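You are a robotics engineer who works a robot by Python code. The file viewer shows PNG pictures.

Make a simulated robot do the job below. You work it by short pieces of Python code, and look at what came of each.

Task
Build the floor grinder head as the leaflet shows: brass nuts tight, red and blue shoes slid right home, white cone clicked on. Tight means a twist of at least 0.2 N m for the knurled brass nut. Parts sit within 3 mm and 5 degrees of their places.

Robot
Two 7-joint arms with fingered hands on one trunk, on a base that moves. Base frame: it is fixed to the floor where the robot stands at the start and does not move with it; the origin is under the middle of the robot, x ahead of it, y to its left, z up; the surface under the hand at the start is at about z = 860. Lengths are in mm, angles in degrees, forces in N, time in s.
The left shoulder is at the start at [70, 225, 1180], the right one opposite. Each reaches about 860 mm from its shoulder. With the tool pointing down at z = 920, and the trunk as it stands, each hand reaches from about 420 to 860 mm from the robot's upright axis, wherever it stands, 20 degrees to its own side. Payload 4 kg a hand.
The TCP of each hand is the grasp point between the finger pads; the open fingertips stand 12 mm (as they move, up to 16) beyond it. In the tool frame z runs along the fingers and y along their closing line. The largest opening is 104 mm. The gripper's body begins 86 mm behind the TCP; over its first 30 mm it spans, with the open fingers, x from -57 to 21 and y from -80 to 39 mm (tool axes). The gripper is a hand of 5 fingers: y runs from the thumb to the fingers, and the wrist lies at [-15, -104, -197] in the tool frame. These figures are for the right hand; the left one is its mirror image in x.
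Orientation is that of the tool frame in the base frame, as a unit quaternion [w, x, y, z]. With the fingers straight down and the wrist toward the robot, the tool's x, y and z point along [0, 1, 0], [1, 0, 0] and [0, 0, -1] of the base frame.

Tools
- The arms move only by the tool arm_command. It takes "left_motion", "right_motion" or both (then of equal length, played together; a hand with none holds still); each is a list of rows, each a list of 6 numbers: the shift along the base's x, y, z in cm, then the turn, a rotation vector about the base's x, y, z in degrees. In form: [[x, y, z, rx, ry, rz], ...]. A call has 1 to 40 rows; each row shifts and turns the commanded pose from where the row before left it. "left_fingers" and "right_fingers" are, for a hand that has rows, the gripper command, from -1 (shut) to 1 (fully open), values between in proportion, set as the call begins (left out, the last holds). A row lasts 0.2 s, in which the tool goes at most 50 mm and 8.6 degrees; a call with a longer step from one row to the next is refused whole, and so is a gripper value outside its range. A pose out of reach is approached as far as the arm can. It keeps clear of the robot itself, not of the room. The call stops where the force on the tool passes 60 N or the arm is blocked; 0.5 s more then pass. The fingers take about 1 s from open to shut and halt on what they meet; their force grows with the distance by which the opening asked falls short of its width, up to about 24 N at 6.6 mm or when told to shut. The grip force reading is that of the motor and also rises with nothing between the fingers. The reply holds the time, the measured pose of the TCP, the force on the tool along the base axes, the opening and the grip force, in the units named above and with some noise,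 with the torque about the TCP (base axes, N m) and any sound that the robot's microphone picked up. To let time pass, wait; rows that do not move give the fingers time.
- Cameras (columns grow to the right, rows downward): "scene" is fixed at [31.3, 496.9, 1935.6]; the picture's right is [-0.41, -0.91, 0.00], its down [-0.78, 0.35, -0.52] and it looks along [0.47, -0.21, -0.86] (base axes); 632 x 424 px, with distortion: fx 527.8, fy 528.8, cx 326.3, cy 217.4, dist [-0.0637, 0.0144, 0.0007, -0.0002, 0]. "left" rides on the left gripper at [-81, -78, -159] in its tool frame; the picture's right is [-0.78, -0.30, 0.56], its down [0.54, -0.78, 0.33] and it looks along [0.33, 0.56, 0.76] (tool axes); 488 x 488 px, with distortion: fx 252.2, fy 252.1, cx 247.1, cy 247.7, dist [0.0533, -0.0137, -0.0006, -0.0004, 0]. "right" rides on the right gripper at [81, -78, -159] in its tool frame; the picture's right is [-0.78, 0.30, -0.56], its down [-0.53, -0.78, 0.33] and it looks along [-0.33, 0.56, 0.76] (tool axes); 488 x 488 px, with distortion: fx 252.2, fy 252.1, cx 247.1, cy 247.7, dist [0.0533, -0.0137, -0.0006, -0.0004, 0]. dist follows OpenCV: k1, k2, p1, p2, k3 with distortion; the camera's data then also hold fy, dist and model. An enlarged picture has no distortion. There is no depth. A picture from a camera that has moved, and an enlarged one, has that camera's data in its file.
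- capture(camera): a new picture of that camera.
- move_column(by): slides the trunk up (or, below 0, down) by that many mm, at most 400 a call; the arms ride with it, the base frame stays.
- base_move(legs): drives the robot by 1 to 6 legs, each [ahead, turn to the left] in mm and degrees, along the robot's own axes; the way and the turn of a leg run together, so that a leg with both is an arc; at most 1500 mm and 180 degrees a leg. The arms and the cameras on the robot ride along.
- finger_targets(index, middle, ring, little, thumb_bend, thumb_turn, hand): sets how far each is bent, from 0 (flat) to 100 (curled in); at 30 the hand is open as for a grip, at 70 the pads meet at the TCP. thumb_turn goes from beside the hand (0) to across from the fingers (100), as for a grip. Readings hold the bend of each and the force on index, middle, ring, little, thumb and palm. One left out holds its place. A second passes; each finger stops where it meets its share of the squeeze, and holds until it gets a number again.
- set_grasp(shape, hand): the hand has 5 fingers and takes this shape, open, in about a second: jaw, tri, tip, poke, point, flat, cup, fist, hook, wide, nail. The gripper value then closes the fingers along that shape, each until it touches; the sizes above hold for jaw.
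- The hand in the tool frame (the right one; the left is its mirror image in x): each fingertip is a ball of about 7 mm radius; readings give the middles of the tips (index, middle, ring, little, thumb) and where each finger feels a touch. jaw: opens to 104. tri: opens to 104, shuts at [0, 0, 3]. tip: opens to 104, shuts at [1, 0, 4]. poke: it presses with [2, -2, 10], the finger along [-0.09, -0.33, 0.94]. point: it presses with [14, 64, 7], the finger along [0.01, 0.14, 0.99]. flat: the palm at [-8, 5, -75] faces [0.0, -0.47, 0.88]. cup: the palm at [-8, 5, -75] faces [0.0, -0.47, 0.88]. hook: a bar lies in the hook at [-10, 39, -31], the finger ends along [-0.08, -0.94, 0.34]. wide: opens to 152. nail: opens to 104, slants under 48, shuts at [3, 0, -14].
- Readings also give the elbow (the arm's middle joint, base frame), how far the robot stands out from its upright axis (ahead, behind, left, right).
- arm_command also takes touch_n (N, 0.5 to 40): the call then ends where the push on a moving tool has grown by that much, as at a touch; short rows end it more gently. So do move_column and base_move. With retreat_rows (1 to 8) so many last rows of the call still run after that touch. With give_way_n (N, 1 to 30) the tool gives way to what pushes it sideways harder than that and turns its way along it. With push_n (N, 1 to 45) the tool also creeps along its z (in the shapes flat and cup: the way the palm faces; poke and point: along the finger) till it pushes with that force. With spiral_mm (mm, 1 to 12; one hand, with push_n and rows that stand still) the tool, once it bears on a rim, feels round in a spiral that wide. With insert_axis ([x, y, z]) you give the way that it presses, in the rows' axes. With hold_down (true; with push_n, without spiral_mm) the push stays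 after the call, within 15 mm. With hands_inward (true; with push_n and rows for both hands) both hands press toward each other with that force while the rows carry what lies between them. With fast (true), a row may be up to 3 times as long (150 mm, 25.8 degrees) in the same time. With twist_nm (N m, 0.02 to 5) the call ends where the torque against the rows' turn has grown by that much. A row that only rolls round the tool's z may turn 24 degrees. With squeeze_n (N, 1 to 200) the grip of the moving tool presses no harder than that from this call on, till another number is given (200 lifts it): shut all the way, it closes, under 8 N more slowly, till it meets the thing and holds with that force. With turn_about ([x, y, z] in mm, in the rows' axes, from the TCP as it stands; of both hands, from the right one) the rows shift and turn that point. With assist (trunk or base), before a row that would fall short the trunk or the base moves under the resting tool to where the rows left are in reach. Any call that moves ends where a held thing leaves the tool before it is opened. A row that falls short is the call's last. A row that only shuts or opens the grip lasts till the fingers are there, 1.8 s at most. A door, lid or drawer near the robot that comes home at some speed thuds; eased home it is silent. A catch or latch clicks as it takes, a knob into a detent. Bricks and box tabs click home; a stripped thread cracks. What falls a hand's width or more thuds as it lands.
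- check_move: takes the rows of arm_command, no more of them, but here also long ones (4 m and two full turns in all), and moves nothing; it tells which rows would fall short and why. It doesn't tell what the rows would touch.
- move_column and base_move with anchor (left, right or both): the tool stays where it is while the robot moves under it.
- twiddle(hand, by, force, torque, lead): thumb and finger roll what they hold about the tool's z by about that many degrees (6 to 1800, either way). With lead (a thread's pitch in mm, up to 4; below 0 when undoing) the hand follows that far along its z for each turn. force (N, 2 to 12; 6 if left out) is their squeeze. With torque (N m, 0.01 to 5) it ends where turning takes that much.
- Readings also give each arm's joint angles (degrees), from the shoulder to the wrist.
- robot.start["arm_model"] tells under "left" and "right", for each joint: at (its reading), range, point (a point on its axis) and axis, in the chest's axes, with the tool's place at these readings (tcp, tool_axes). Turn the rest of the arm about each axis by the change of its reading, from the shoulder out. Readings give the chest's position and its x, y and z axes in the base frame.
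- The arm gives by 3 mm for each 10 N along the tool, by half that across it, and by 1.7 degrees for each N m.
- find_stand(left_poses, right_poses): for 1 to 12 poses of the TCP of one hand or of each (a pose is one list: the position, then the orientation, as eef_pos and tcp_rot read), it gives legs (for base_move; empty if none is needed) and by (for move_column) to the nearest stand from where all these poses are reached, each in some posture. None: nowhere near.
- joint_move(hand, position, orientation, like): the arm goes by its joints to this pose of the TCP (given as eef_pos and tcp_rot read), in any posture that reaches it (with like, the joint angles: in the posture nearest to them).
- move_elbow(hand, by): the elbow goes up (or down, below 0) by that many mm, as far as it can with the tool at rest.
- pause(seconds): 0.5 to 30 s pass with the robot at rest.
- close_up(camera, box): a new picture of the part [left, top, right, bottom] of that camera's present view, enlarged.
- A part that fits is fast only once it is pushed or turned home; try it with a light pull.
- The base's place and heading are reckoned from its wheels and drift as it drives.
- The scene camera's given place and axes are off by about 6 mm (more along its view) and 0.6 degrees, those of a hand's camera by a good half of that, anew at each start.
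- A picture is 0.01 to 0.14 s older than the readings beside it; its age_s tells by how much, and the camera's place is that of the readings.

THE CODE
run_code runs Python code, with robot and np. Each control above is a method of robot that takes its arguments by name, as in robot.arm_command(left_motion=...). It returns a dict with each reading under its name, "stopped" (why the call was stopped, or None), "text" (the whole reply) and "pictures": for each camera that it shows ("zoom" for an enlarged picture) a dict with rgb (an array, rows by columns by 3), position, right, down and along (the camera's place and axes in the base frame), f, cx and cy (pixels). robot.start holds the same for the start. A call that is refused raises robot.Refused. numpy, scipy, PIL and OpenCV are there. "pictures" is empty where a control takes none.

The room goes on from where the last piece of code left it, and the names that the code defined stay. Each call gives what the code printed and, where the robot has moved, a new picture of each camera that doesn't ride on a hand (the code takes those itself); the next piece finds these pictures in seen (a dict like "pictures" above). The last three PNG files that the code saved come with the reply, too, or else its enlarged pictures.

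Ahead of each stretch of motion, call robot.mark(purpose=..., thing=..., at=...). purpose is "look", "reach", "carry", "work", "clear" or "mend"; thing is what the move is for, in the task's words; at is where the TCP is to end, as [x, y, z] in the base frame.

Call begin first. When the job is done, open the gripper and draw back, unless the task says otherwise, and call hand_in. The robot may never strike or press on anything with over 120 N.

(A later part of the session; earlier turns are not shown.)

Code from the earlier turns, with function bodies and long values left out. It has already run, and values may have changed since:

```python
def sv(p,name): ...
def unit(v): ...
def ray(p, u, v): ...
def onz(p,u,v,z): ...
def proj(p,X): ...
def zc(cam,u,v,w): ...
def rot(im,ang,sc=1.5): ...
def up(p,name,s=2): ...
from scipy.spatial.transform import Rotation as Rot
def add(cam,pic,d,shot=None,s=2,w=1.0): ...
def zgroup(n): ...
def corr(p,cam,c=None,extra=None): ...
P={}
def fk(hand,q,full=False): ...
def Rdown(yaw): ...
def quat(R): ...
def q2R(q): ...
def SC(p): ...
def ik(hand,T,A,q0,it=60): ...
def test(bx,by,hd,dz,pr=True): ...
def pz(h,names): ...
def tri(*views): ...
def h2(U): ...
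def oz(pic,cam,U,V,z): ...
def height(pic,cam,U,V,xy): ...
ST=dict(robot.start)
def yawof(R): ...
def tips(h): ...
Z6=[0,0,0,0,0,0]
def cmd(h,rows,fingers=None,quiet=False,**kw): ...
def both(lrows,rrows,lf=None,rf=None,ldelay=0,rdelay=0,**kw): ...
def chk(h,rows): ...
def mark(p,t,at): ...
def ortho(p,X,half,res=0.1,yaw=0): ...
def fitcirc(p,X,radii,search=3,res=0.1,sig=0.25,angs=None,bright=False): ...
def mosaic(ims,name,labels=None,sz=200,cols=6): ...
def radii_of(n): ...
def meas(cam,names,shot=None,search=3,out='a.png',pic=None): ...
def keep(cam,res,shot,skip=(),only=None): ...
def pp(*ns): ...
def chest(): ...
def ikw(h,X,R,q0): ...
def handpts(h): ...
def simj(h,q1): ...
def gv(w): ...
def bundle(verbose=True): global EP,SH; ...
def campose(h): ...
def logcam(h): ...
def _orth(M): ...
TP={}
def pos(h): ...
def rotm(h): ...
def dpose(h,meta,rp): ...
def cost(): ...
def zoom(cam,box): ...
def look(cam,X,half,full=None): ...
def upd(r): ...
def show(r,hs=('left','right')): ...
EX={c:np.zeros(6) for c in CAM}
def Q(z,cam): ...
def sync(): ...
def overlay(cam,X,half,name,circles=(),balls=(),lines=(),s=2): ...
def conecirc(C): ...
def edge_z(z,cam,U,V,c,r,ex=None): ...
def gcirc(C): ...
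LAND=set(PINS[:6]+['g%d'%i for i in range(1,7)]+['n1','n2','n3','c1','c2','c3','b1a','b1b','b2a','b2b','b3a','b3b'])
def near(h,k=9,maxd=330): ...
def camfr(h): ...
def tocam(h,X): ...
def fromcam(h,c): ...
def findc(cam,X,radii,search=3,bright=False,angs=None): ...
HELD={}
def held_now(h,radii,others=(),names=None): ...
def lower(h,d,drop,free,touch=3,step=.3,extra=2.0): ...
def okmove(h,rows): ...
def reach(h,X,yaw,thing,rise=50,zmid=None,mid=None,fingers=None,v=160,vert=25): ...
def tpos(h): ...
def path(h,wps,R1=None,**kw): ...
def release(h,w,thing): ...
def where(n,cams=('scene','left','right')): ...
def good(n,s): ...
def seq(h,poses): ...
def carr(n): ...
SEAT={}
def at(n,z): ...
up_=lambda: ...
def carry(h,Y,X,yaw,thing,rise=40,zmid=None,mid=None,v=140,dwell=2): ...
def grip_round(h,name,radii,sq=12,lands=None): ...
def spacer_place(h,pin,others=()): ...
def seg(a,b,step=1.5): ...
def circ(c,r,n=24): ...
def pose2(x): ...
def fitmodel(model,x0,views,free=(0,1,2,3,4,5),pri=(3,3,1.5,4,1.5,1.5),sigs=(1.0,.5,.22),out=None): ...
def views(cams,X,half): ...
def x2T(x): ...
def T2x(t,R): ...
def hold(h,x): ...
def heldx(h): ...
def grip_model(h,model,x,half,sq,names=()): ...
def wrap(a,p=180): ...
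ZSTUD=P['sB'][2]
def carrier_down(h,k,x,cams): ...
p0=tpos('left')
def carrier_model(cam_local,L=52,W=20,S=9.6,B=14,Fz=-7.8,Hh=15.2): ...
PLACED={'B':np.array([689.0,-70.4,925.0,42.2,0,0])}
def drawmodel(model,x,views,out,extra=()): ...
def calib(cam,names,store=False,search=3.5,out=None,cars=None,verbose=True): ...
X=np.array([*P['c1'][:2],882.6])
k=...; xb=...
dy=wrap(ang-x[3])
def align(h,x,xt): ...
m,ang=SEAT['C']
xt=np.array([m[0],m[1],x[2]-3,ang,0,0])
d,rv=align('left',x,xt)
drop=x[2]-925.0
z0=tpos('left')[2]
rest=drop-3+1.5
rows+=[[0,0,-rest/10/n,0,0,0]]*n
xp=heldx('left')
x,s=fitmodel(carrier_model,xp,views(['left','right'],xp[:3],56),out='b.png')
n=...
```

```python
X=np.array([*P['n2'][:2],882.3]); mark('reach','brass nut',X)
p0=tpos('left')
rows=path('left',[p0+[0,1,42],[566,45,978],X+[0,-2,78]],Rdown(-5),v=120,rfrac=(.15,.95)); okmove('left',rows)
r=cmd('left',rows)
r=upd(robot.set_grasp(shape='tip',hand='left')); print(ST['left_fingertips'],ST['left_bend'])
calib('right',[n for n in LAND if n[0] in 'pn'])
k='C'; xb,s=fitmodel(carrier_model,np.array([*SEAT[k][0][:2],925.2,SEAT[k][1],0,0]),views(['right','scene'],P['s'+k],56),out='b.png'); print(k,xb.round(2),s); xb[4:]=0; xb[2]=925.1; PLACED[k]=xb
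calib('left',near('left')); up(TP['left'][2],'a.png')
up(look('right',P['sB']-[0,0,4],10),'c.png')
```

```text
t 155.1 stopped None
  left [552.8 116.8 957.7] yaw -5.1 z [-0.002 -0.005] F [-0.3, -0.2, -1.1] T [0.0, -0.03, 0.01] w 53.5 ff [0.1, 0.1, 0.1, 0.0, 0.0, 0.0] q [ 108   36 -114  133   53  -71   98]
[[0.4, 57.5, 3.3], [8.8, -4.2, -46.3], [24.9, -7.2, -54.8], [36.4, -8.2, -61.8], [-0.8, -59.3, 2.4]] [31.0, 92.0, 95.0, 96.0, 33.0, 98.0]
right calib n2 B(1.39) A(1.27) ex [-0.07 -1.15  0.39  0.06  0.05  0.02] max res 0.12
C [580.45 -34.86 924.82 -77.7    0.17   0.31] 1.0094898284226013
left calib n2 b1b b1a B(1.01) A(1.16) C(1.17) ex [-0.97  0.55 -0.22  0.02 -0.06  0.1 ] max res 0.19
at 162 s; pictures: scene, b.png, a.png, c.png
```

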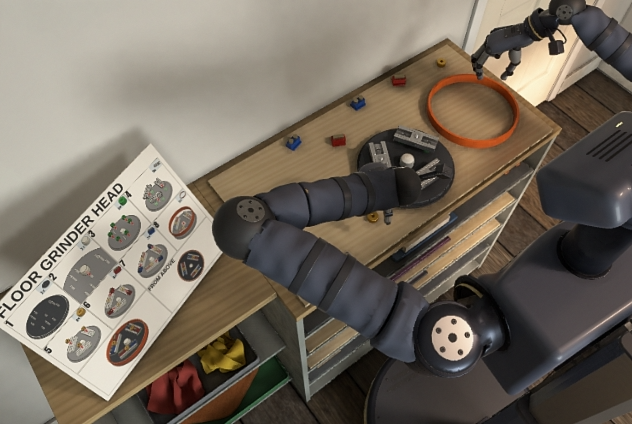

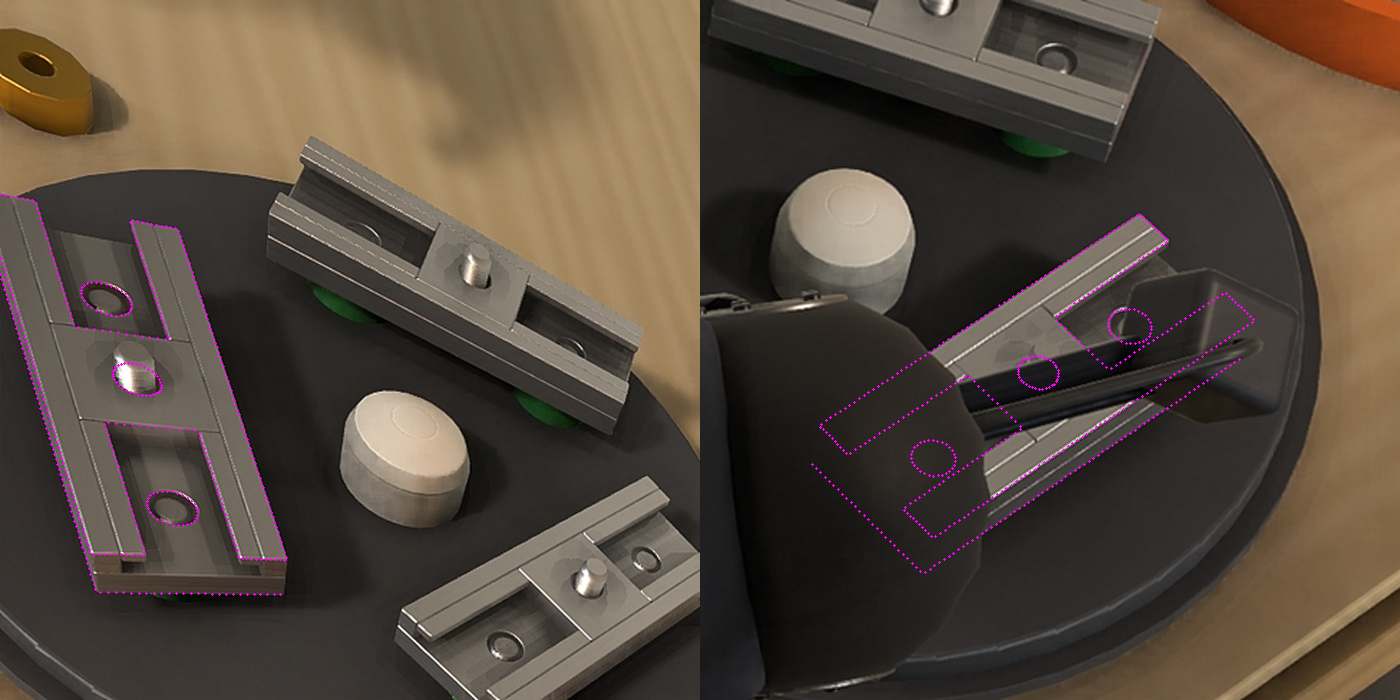

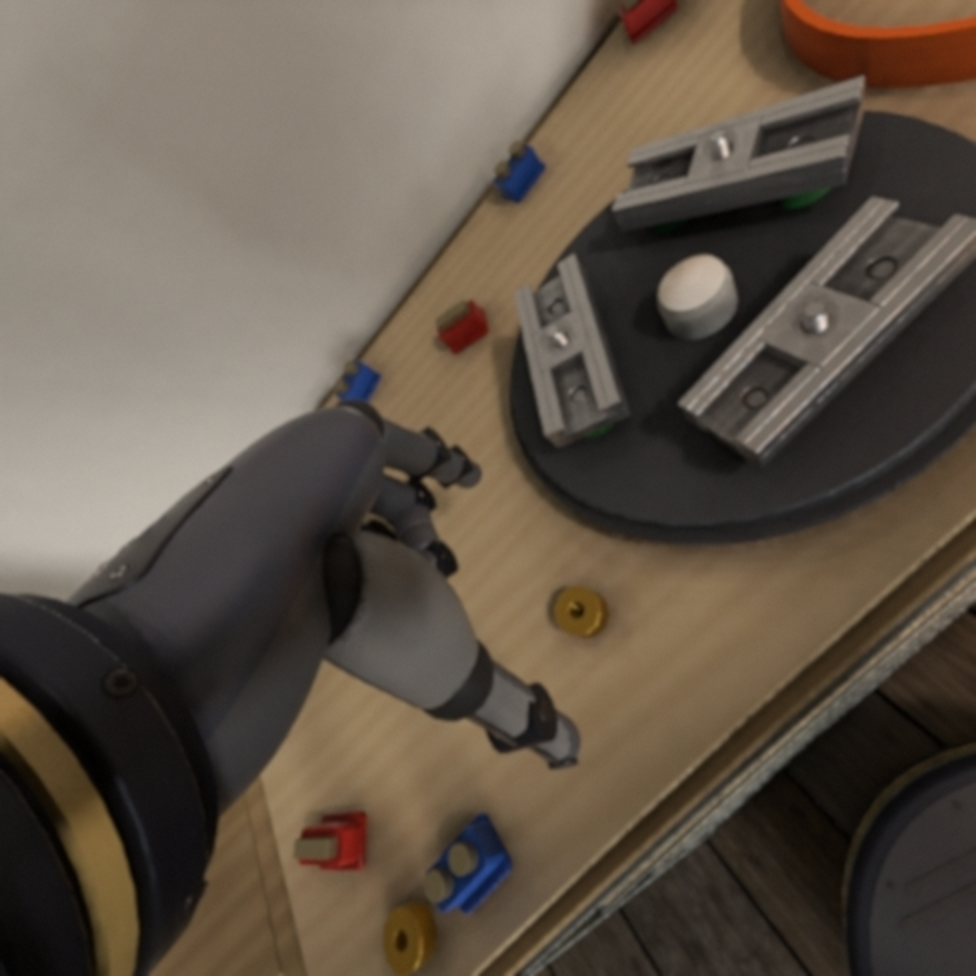

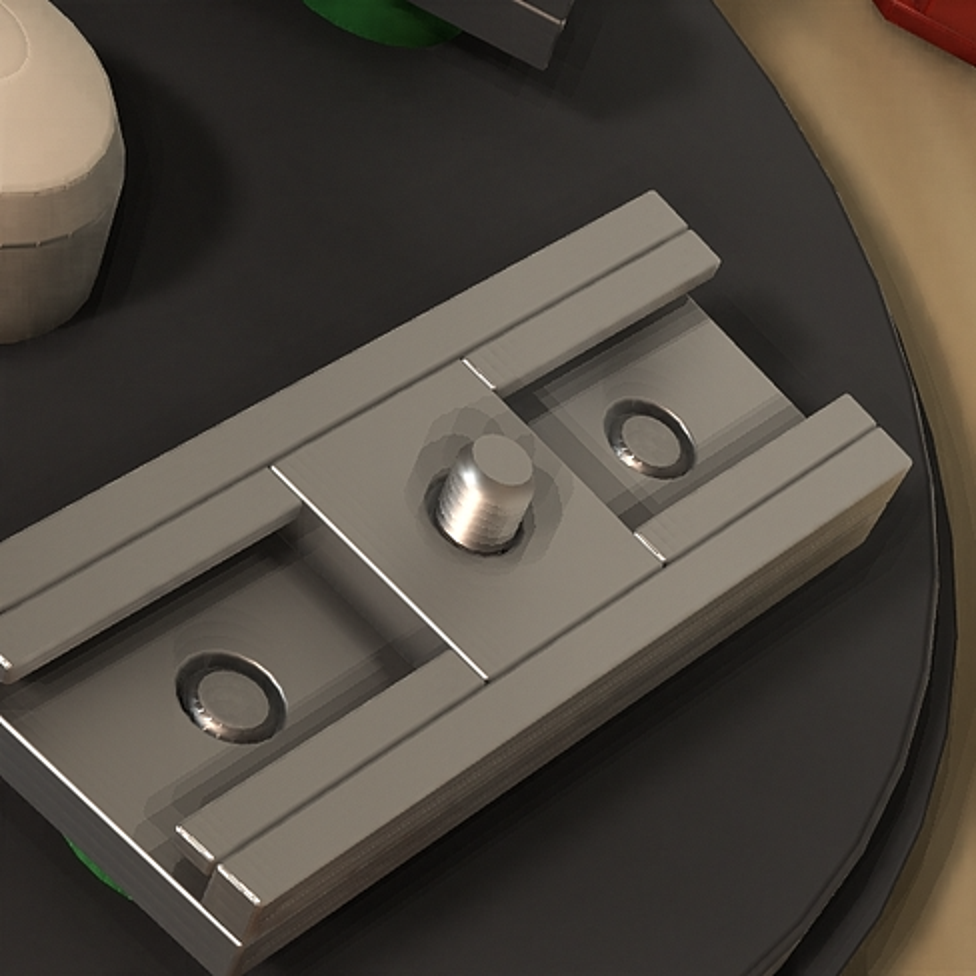

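```python
NR=[4.8,12.85]
X=np.array([*P['n2'][:2],882.0])
r=cmd('left',path('left',[X+[0,0,22]],v=55)+[Z6],gv(40)); print(ST['left_fingertips'])
calib('left',near('left'))
Y,s,v,z=findc('left',P['n2'],NR); print(Y,s,(Y-tpos('left')).round(1))
def ncirc(C): return [(C,4.8),(C,13),(C-[0,0,12],13)]
def tipballs(h,idx=(0,4)): return [(t+tpos(h)-pos(h),7) for t in tips(h)[list(idx)]]
overlay('left',pos('left')-[0,0,8],45,'a.png',circles=ncirc(Y),balls=tipballs('left'));
```

```text
t 165.7 stopped None
  left [554.6 120.9 904.8] yaw -5.1 z [-0.003 -0.005] F [-0.6, 0.0, 0.0] T [0.0, 0.01, 0.03] w 38.2 ff [0.0, 0.0, 0.0, 0.0, 0.0, 0.1] q [ 101   34 -118  131   42  -70  101]
[[0.1, 24.7, 3.0], [9.0, -3.1, -47.8], [24.9, -7.2, -54.8], [36.4, -8.2, -61.8], [-0.5, -25.7, 3.1]]
left calib b1b b1a B(0.82) A(1.04) C(1.10) ex [-0.2  -1.13 -0.42  0.01 -0.04 -0.  ] max res 0.27
[553.72814078 118.5495615  881.38719054] 0.5028324122582501 [ -0.8  -1.2 -23.1]
at 166 s; pictures: scene, a.png
```

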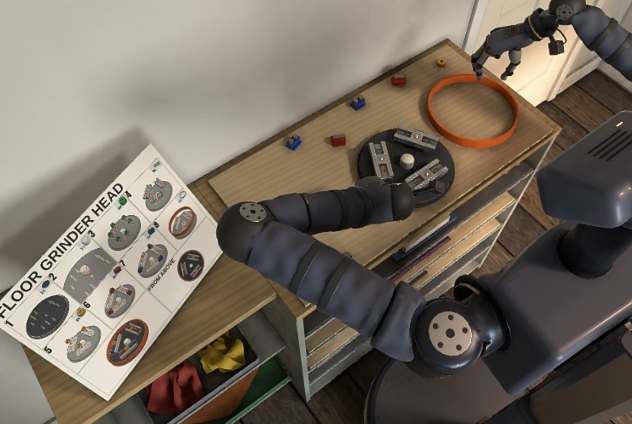

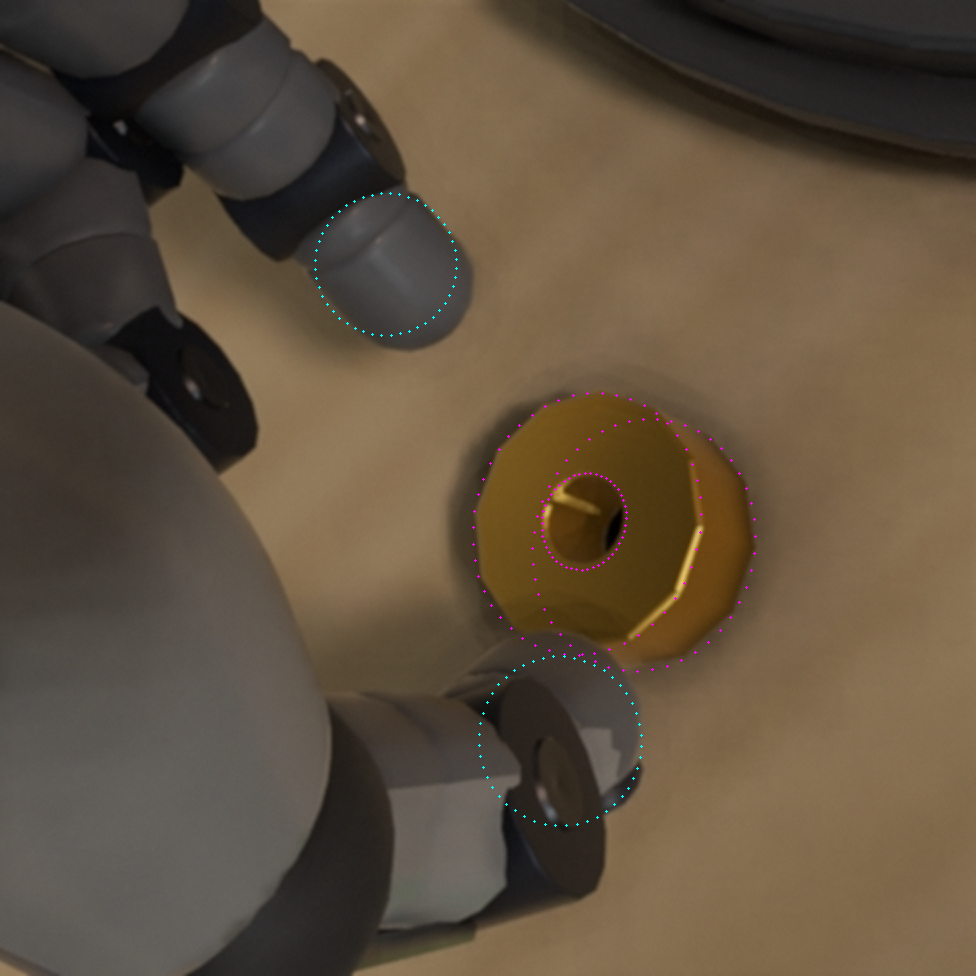

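```python
def nut_grip(h,n,sq=10):
    LAND.discard(n); calib(h,near(h)); ex=EX[h].copy()
    Y,s,v,z=findc(h,P[n],NR); off=rotm(h).T@(Y-tpos(h)); print('nut in tool frame',off.round(1),'score %.2f'%s)
    if s<.4 or abs(off[0])>2.2 or abs(off[1])>3.5: overlay(h,pos(h),45,'a.png',circles=ncirc(Y),balls=tipballs(h)); raise Exception('nut not centred')
    r=cmd(h,[Z6],-1,squeeze_n=sq)
    if sum(ST[h+'_finger forces'][:5])<sq*1.2: r=cmd(h,[Z6]*3)
    if not calib(h,near(h)): EX[h]=ex
    Y,s,v,z=findc(h,Y,NR,4); HELD[h]=tocam(h,Y); print('held nut in tool frame',(rotm(h).T@(Y-tpos(h))).round(1),'score %.2f'%s)
    overlay(h,pos(h),40,'a.png',circles=ncirc(Y),balls=tipballs(h))
    return Y
def nut_model(cam_local):
    E=[circ([0,0,0],4.8,40),circ([0,0,0],12.85,60)]
    c,t=circ([0,0,-11.8],12.85,60); k=(c[:,:2]@unit(cam_local[:2]))>2; E.append((c[k],t[k]))
    return np.vstack([e[0] for e in E]),np.vstack([e[1] for e in E])
def other(h): return 'right' if h=='left' else 'left'
def calall(h):
    calib(h,near(h)); calib(other(h),[n for n in LAND if n[0] in 'nb'])
def stud(k): return (SEAT[k][0]*2+P['s'+k])/3*[1,1,0]+[0,0,ZSTUD]
X=np.array([Y[0],Y[1],881.9])
r=cmd('left',path('left',[X],v=35)+[Z6])
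Y=nut_grip('left','n2')
r=carry('left',Y,stud('C')+[0,0,12+7],-20,'brass nut',rise=60,zmid=972,v=105)
calall('left')
Xp=fromcam('left',HELD['left']); x,s=fitmodel(nut_model,np.array([*Xp,0,0,0]),views(['left','right'],Xp,25),free=(0,1,2,4,5),pri=(3,3,2,1,4,4),out='b.png'); print(Xp.round(2),x.round(2),s,stud('C'))
```

```text
t 166.8 stopped None
  left [553.2 118.9 883.6] yaw -5.1 z [-0.002 -0.002] F [1.2, 0.2, 0.3] T [0.0, 0.03, 0.0] w 37.5 ff [0.1, 0.0, 0.0, 0.1, 0.1, 0.1] q [  97   34 -119  130   38  -70  102]
left calib b1b A(1.00) C(1.01) ex [ 1.32 -1.25  0.54 -0.02 -0.05  0.07] max res 0.25
nut in tool frame [ 0.6 -0.8  2.8] score 0.49
t 168.3 stopped None
  left [553.2 119.  883.4] yaw -5.1 z [-0.002 -0.003] F [0.3, -0.3, 0.1] T [0.0, 0.01, -0.02] w 18.3 ff [10.6, 0.1, 0.0, 0.0, 10.5, 0.0] q [  97   34 -119  130   38  -70  102]
  | left_mean force: [0.05, -0.06, 0.2]
  | left_touch: [[-1.3, 11.0, 3.8], -, -, -, [-0.8, -13.9, 3.1]]
  | right_mean force: [-0.18, -0.09, 0.16]
left calib b1b A(1.02) C(1.00) ex [ 0.59 -0.9  -1.07 -0.08 -0.08  0.03] max res 0.13
held nut in tool frame [ 0.6 -1.4  1. ] score 0.44
t 171.3 stopped None
  left [581.7 -35.5 952. ] yaw -20.0 z [-0.    -0.002] F [1.3, -0.2, -1.1] T [-0.02, 0.05, 0.03] w 18.2 ff [9.7, 0.0, 0.1, 0.0, 9.7, 0.0] q [ 104   11 -108  114   57  -65   90]
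  | left_mean force: [0.11, 0.01, -1.03]
  | left_touch: [[-1.0, 11.0, 3.9], -, -, -, [0.1, -13.1, 3.7]]
  | right_mean force: [-0.23, 0.4, -0.39]
left calib B(0.95) C(0.96) ex [-0.26 -0.4   0.54 -0.04 -0.03 -0.02] max res 0.12
right calib b2a b3b B(1.41) A(1.16) C(1.03) ex [ 0.32 -0.24  0.6  -0.07  0.12 -0.01] max res 0.25
[580.44 -35.06 951.6 ] [580.6  -34.96 951.58   0.     1.38  -2.18] 0.8420044951210521 [580.19264837 -34.93830172 933.89704376]
at 171 s; pictures: scene, a.png, b.png
```

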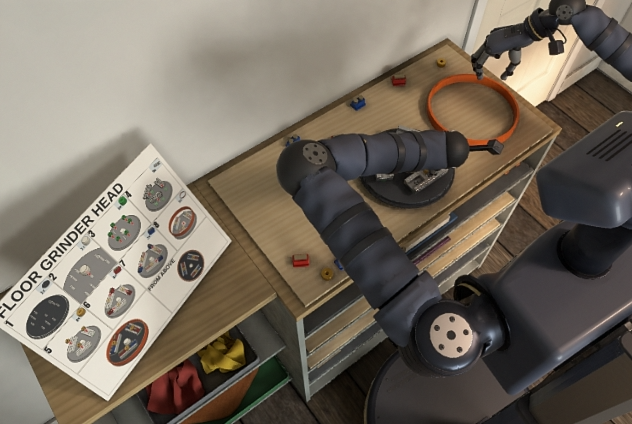

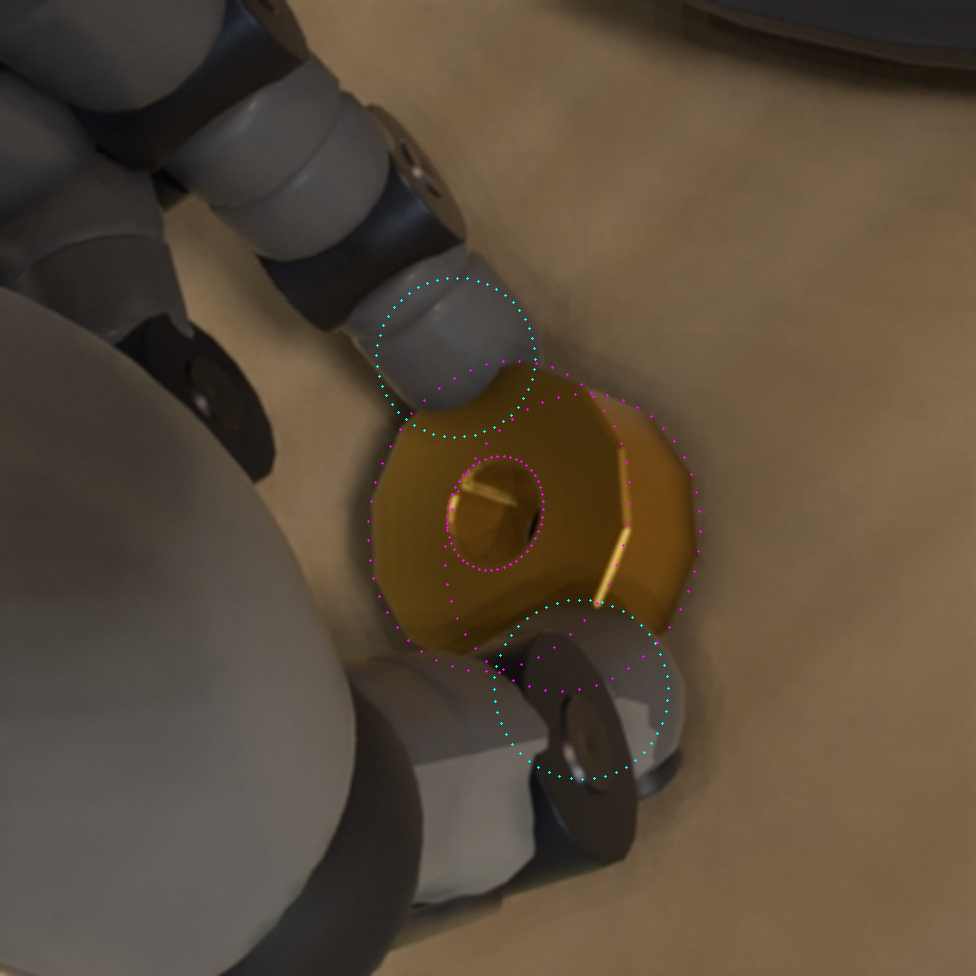

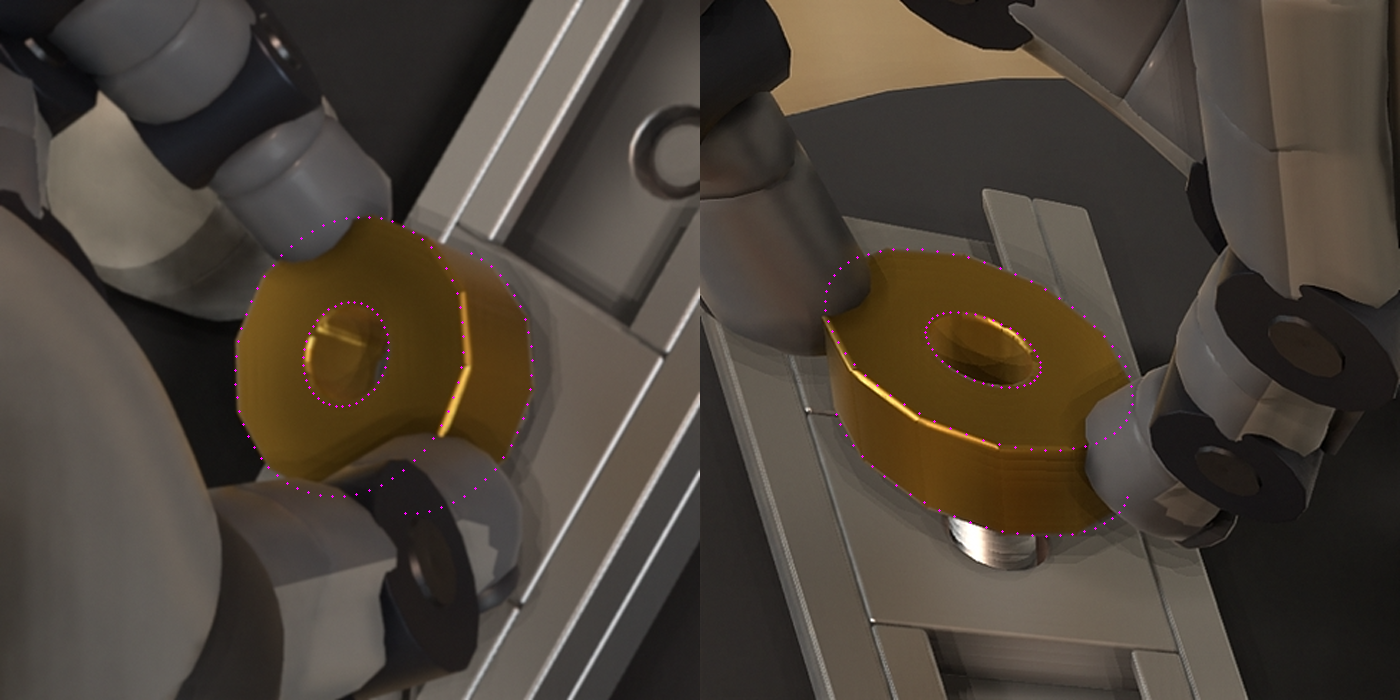

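```python
def nutfit(h,Xp,out='b.png',cams=None):
    x,s=fitmodel(nut_model,np.array([*Xp,0,0,0]),views(cams or [h,other(h)],Xp,25),free=(0,1,2,4,5),pri=(3,3,2,1,4,4),out=out); return x,s
mark('carry','brass nut',pos('left')-[0,0,8])
rows=[[-.02,.025,-.2,0,0,0]]+[[0,0,-.15,0,0,0]]*8
r=cmd('left',rows,touch_n=3)
calall('left'); Xp=fromcam('left',HELD['left']); x,s=nutfit('left',Xp); print(Xp.round(2),x.round(2),s,'gap to carrier',x[2]-11.8-925.1)
```

```text
t 173.7 stopped stopped in row 9 (left hand): the force on the tool changed by as much as was asked; the commanded pose now lies on the row's line, as far along as the tool got
  left [581.8 -36.2 943.6] yaw -20.0 z [ 0.003 -0.   ] F [0.0, 0.2, 1.1] T [0.02, 0.03, 0.01] w 18.2 ff [9.5, 0.1, 0.0, 0.0, 10.0, 0.1] q [ 103   11 -110  114   56  -64   91]
  | left_touch: [[-0.9, 11.8, 4.2], -, -, -, [0.4, -13.1, 3.2]]
  | stopped in row 9 (left hand): the force on the tool changed by as much as was asked; the commanded pose now lies on the row's line, as far along as the tool got
left calib B(0.95) C(0.94) ex [-0.17  0.22  0.18  0.01  0.02 -0.04] max res 0.09
right calib b2a b3b B(1.41) A(1.12) C(0.95) ex [ 0.44 -0.39  0.6  -0.06  0.13 -0.01] max res 0.24
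[580.49 -35.03 942.78] [580.26 -34.67 943.42   0.     0.87  -2.27] 0.8391462388195053 gap to carrier 6.521517620313148
at 174 s; pictures: scene, b.png
```

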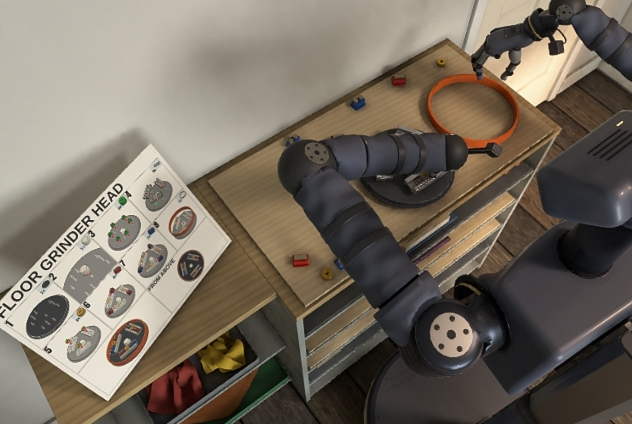

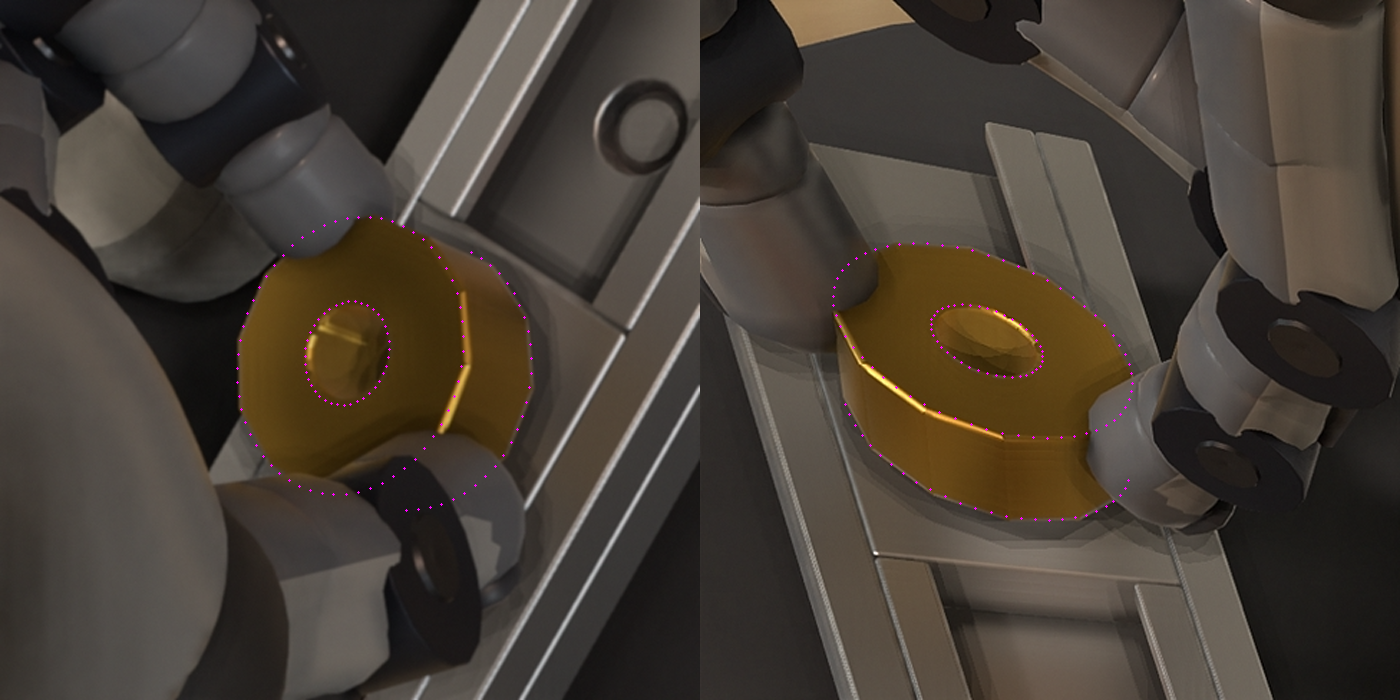

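```python
mark('work','brass nut',pos('left')-[0,0,6.5])
r=upd(robot.twiddle(hand='left',by=720,force=6,torque=0.25,lead=1.25)); show(r,'left'); print(ST['left_fingertips'])
calall('left'); x,s=nutfit('left',np.array([*stud('C')[:2],x[2]-2])); print(x.round(2),s,'gap to carrier',x[2]-11.8-925.1,'tool',(rotm('left').T@(x[:3]-tpos('left'))).round(1))
```

```text
t 215.6 stopped None
  left [581.2 -34.8 941.7] yaw -19.9 z [ 0.001 -0.002] F [0.1, 0.3, -0.1] T [0.03, 0.0, -0.02] w 28.4 ff [0.0, 0.0, 0.0, 0.0, 0.1, 0.0] q [ 103   11 -110  113   55  -64   91]
  | fingers rolled: 719.0
  | strokes: 21
[[-2.2, 20.6, 3.3], [7.3, -2.4, -50.3], [24.7, -6.2, -59.3], [37.0, -7.1, -66.0], [1.4, -23.2, 2.9]]
left calib B(0.91) C(0.93) ex [ 0.46 -0.94  0.27 -0.03 -0.01 -0.16] max res 0.08
right calib b2a b3b B(1.39) A(1.08) C(0.94) ex [ 0.06 -0.26  0.75 -0.07  0.12 -0.02] max res 0.23
[580.32 -34.62 939.81   0.     1.46  -2.24] 0.9644871372868669 gap to carrier 2.9115463036561096 tool [ 0.9 -1.9  2.1]
at 216 s; pictures: scene, b.png
```

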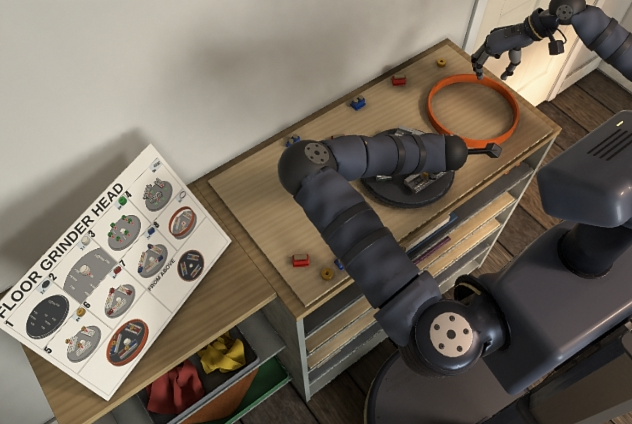

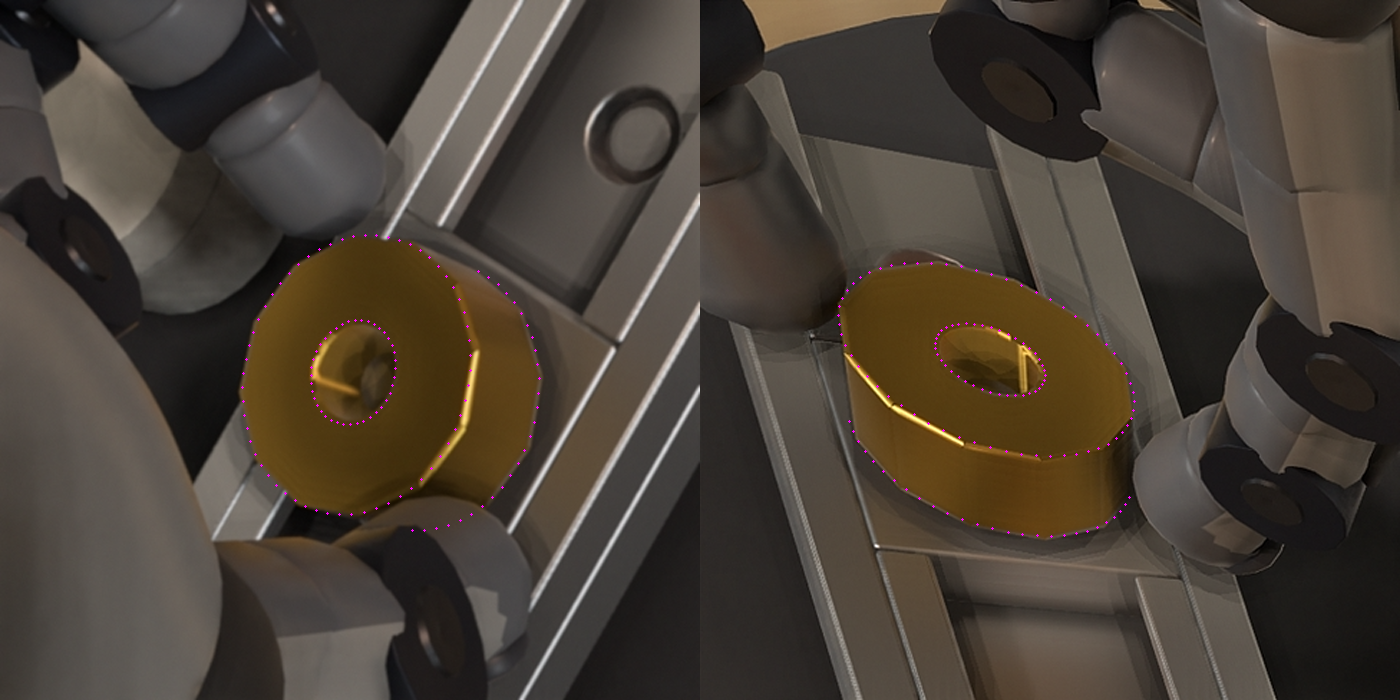

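```python
r=upd(robot.twiddle(hand='left',by=900,force=6,torque=0.28,lead=1.9)); show(r,'left'); print(ST['left_fingertips'])
calall('left'); x,s=nutfit('left',np.array([*stud('C')[:2],937.3])); print(x.round(2),s,'gap to carrier',x[2]-11.8-925.1,'tool',(rotm('left').T@(x[:3]-tpos('left'))).round(1))
```

```text
t 289.1 stopped the twist at the wrist rose to the torque asked for
  left [579.1 -37.9 934.8] yaw -0.4 z [0.003 0.007] F [-0.4, -0.3, -0.1] T [0.0, 0.01, -0.04] w 40.3 ff [0.0, 0.0, 0.1, 0.0, 0.0, 0.0] q [ 90   7 -98 111  50 -89 101]
  | left_mean force: [-0.27, -0.66, 0.24]
  | right_mean force: [-0.16, 0.04, 0.08]
  | fingers rolled: 829.0
  | strokes: 22
  | stopped: the twist at the wrist rose to the torque asked for
[[-0.5, 27.5, 4.1], [9.6, -4.0, -46.8], [24.7, -7.2, -54.8], [36.5, -8.6, -61.4], [0.4, -28.3, 3.0]]
left calib B(1.09) C(0.78) ex [0.47 0.79 0.27 0.01 0.   0.01] max res 0.27
right calib b2a b3b B(1.39) A(1.09) C(0.98) ex [ 0.07 -0.37  0.75 -0.07  0.12 -0.01] max res 0.21
[580.5  -34.3  936.86   0.     0.86  -2.24] 0.8861302786692814 gap to carrier -0.04145163963255527 tool [ 2.8  0.9 -1.8]
at 289 s; pictures: scene, b.png
```

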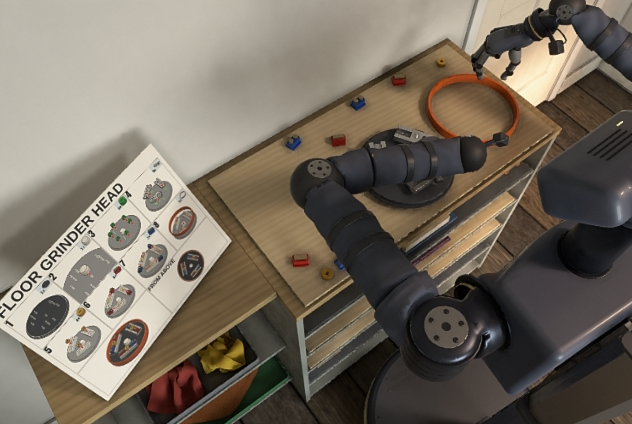

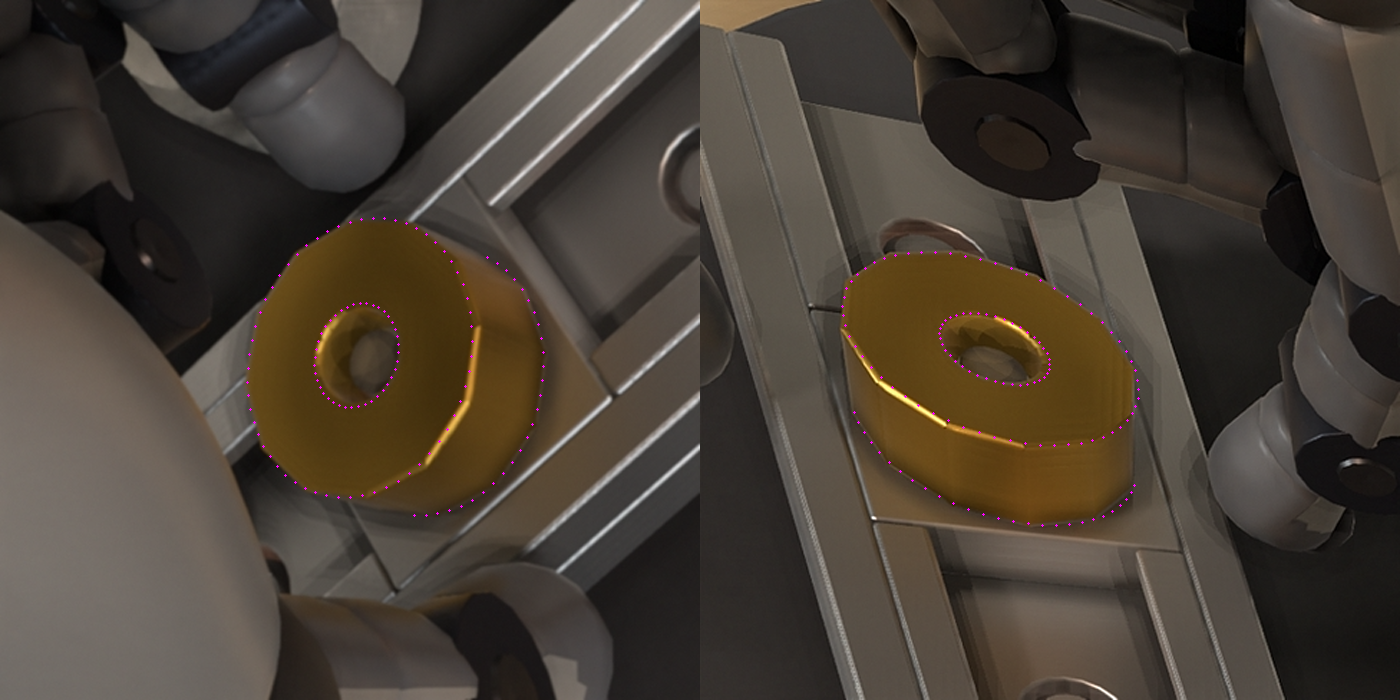

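```python
def nutangle(h,x,cam=None):
    cam=cam or other(h); z=look(cam,x[:3],20); q=Q(z,cam)
    def mod(ph):
        def m(cl):
            a=np.radians(ph+30*np.arange(13)); V=13.0*np.stack([np.cos(a),np.sin(a),0*a],1); E=[seg(V[i],V[i+1],.6) for i in range(12)]
            return np.vstack([e[0] for e in E]),np.vstack([e[1] for e in E])
        return m
    S=[fitmodel(mod(ph),np.array([*x[:3],0,0,0]),[q],free=(0,1),sigs=(.12,))[1] for ph in range(0,30,3)]
    return np.degrees(np.angle((np.array(S)*np.exp(2j*np.pi*np.arange(10)/10)).sum()))/12%30,np.ptp(S)
print('angle before',nutangle('left',x))
X=np.array([x[0],x[1],x[2]+.8]); mark('work','brass nut',X)
r=cmd('left',path('left',[X],n=2)+[Z6])
r=cmd('left',[Z6]*2,-1,squeeze_n=200)
calall('left'); print('tool',(rotm('left').T@(x[:3]-tpos('left'))).round(1))
overlay('right',x[:3],30,'a.png',circles=ncirc(x[:3]));
```

```text
angle before (np.float64(12.526807139165419), np.float64(0.07551036988203019))
t 289.8 stopped None
  left [579.9 -33.6 937.5] yaw -0.4 z [0.006 0.007] F [0.9, 0.4, 1.0] T [0.0, -0.01, -0.01] w 40.3 ff [0.0, 0.1, 0.0, 0.0, 0.0, 0.0] q [ 90   8 -98 111  50 -89 101]
t 291.7 stopped None
  left [580.6 -38.5 936.8] yaw -0.8 z [0.005 0.001] F [3.5, -9.8, -0.3] T [-0.05, 0.03, -0.11] w 13.7 ff [26.8, 0.0, 0.0, 0.1, 19.7, 0.1] q [ 90   7 -98 111  50 -89 101]
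  | left_mean force: [0.52, -2.73, 0.09]
  | left_touch: [[0.1, 10.0, 3.8], -, -, -, [1.6, -11.7, 3.0]]
  | right_mean force: [-0.04, -0.06, 0.01]
left calib B(1.11) C(0.83) ex [ 0.12 -1.69  0.25 -0.04  0.02 -0.12] max res 0.13
right calib b2a b3b B(1.41) A(1.15) C(0.91) ex [-1.25 -2.34  0.65  0.06  0.08 -0.01] max res 0.25
tool [ 6.2 -0.4  0.1]
at 292 s; pictures: scene, a.png
```

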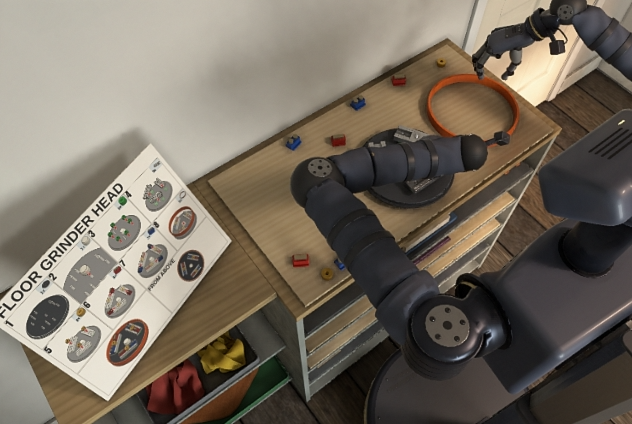

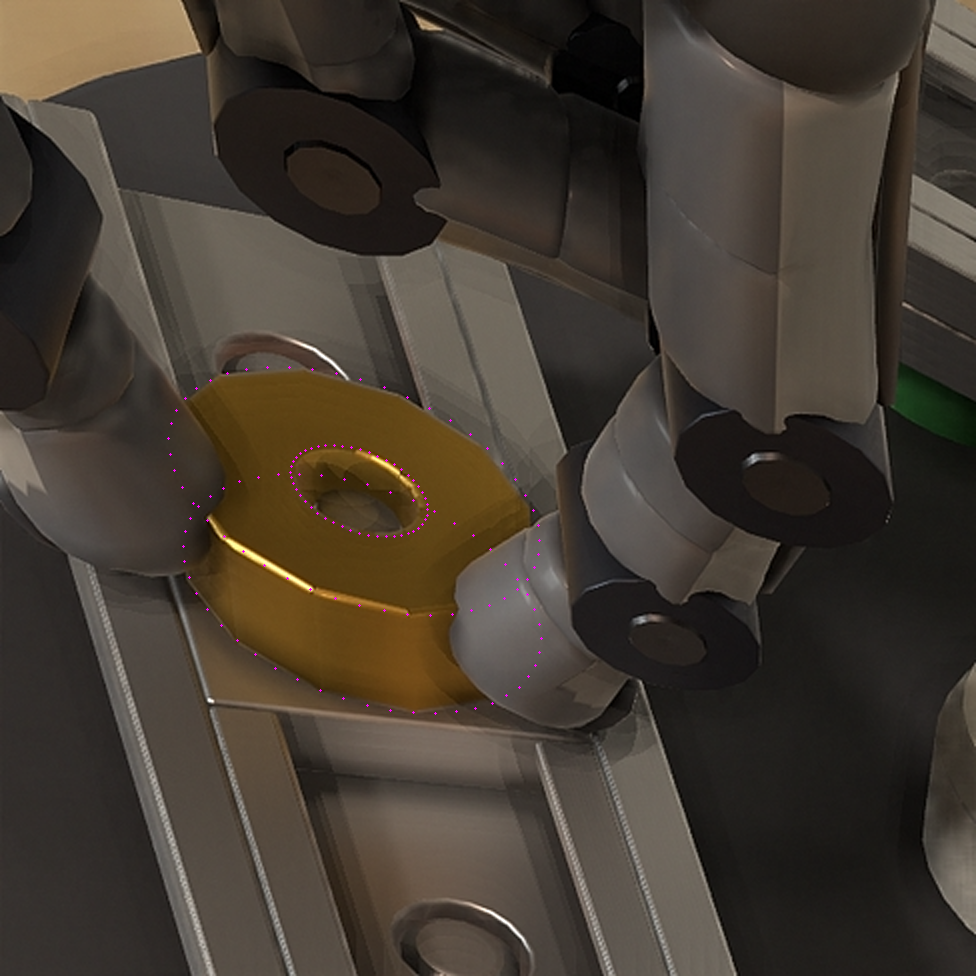

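```python
mark('mend','brass nut',X)
r=cmd('left',[Z6],gv(42))
calall('left')
r=cmd('left',path('left',[X+[0,0,12]],n=2))
r=upd(robot.set_grasp(shape='tri',hand='left'))
calall('left')
r=cmd('left',path('left',[X+[0,0,12],X+[0,0,8],X+[0,0,.6]],n=7)+[Z6],gv(38))
calall('left'); x,s=nutfit('left',x[:3]); print(x.round(2),s,'tool',(rotm('left').T@(x[:3]-tpos('left'))).round(1),nutangle('left',x))
for k in 'ABC':
    xb,s=fitmodel(carrier_model,PLACED[k],views(['scene'],P['s'+k],56),free=(0,1,3)); print(k,(xb-PLACED[k]).round(2),round(s,2))
```

```text
t 294.5 stopped None
  left [581.1 -38.5 936.7] yaw -0.7 z [0.004 0.003] F [-0.7, 0.1, 0.2] T [0.01, 0.04, 0.01] w 44.9 ff [0.1, 0.1, 0.0, 0.1, 0.0, 0.0] q [ 90   7 -98 110  50 -89 101]
  | left_mean force: [0.62, -0.34, 0.29]
  | right_mean force: [-0.26, 0.0, 0.05]
left calib B(1.14) C(0.76) ex [ 0.73 -0.53  0.53 -0.05 -0.02 -0.04] max res 0.16
right calib b2a b3b B(1.40) A(1.08) C(1.00) ex [-1.78  0.24  0.09 -0.13  0.12  0.02] max res 0.22
t 295.2 stopped None
  left [579.7 -29.  949.5] yaw -0.6 z [0.006 0.002] F [-0.2, -0.6, 1.1] T [0.0, -0.06, 0.01] w 44.7 ff [0.0, 0.1, 0.1, 0.0, 0.1, 0.0] q [ 91   9 -97 112  51 -90 100]
left calib B(1.11) C(0.95) ex [-0.32  0.13  0.46 -0.    0.04 -0.06] max res 0.22
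right calib b2a b3b B(1.41) A(1.00) C(1.10) ex [-1.71  0.24  0.1  -0.13  0.13  0.02] max res 0.24
t 298.3 stopped None
  left [579.4 -34.6 938.1] yaw -0.7 z [ 0.006 -0.   ] F [-0.1, 0.5, 0.2] T [-0.02, -0.01, 0.02] w 38.1 ff [0.1, 0.0, 0.1, 0.1, 0.0, 0.0] q [ 89   8 -98 111  50 -89 101]
left calib B(1.04) C(0.78) ex [ 0.65  0.7  -0.06  0.03  0.04 -0.03] max res 0.29
right calib b2a b3b B(1.41) A(1.01) C(0.99) ex [-1.67  0.33  0.05 -0.13  0.13  0.02] max res 0.21
[580.46 -34.32 936.96   0.     1.24  -2.08] 0.8942318809852638 tool [-0.5  0.5  1.1] (np.float64(8.159669477126732), np.float64(0.11550667819463811))
A [ 2.03  2.85  0.   -4.05  0.    0.  ] 0.43
B [-0.    0.16  0.   -0.31  0.    0.  ] 0.84
C [-0.16  0.09  0.   -0.37  0.    0.  ] 0.57
at 298 s; pictures: scene, b.png
```

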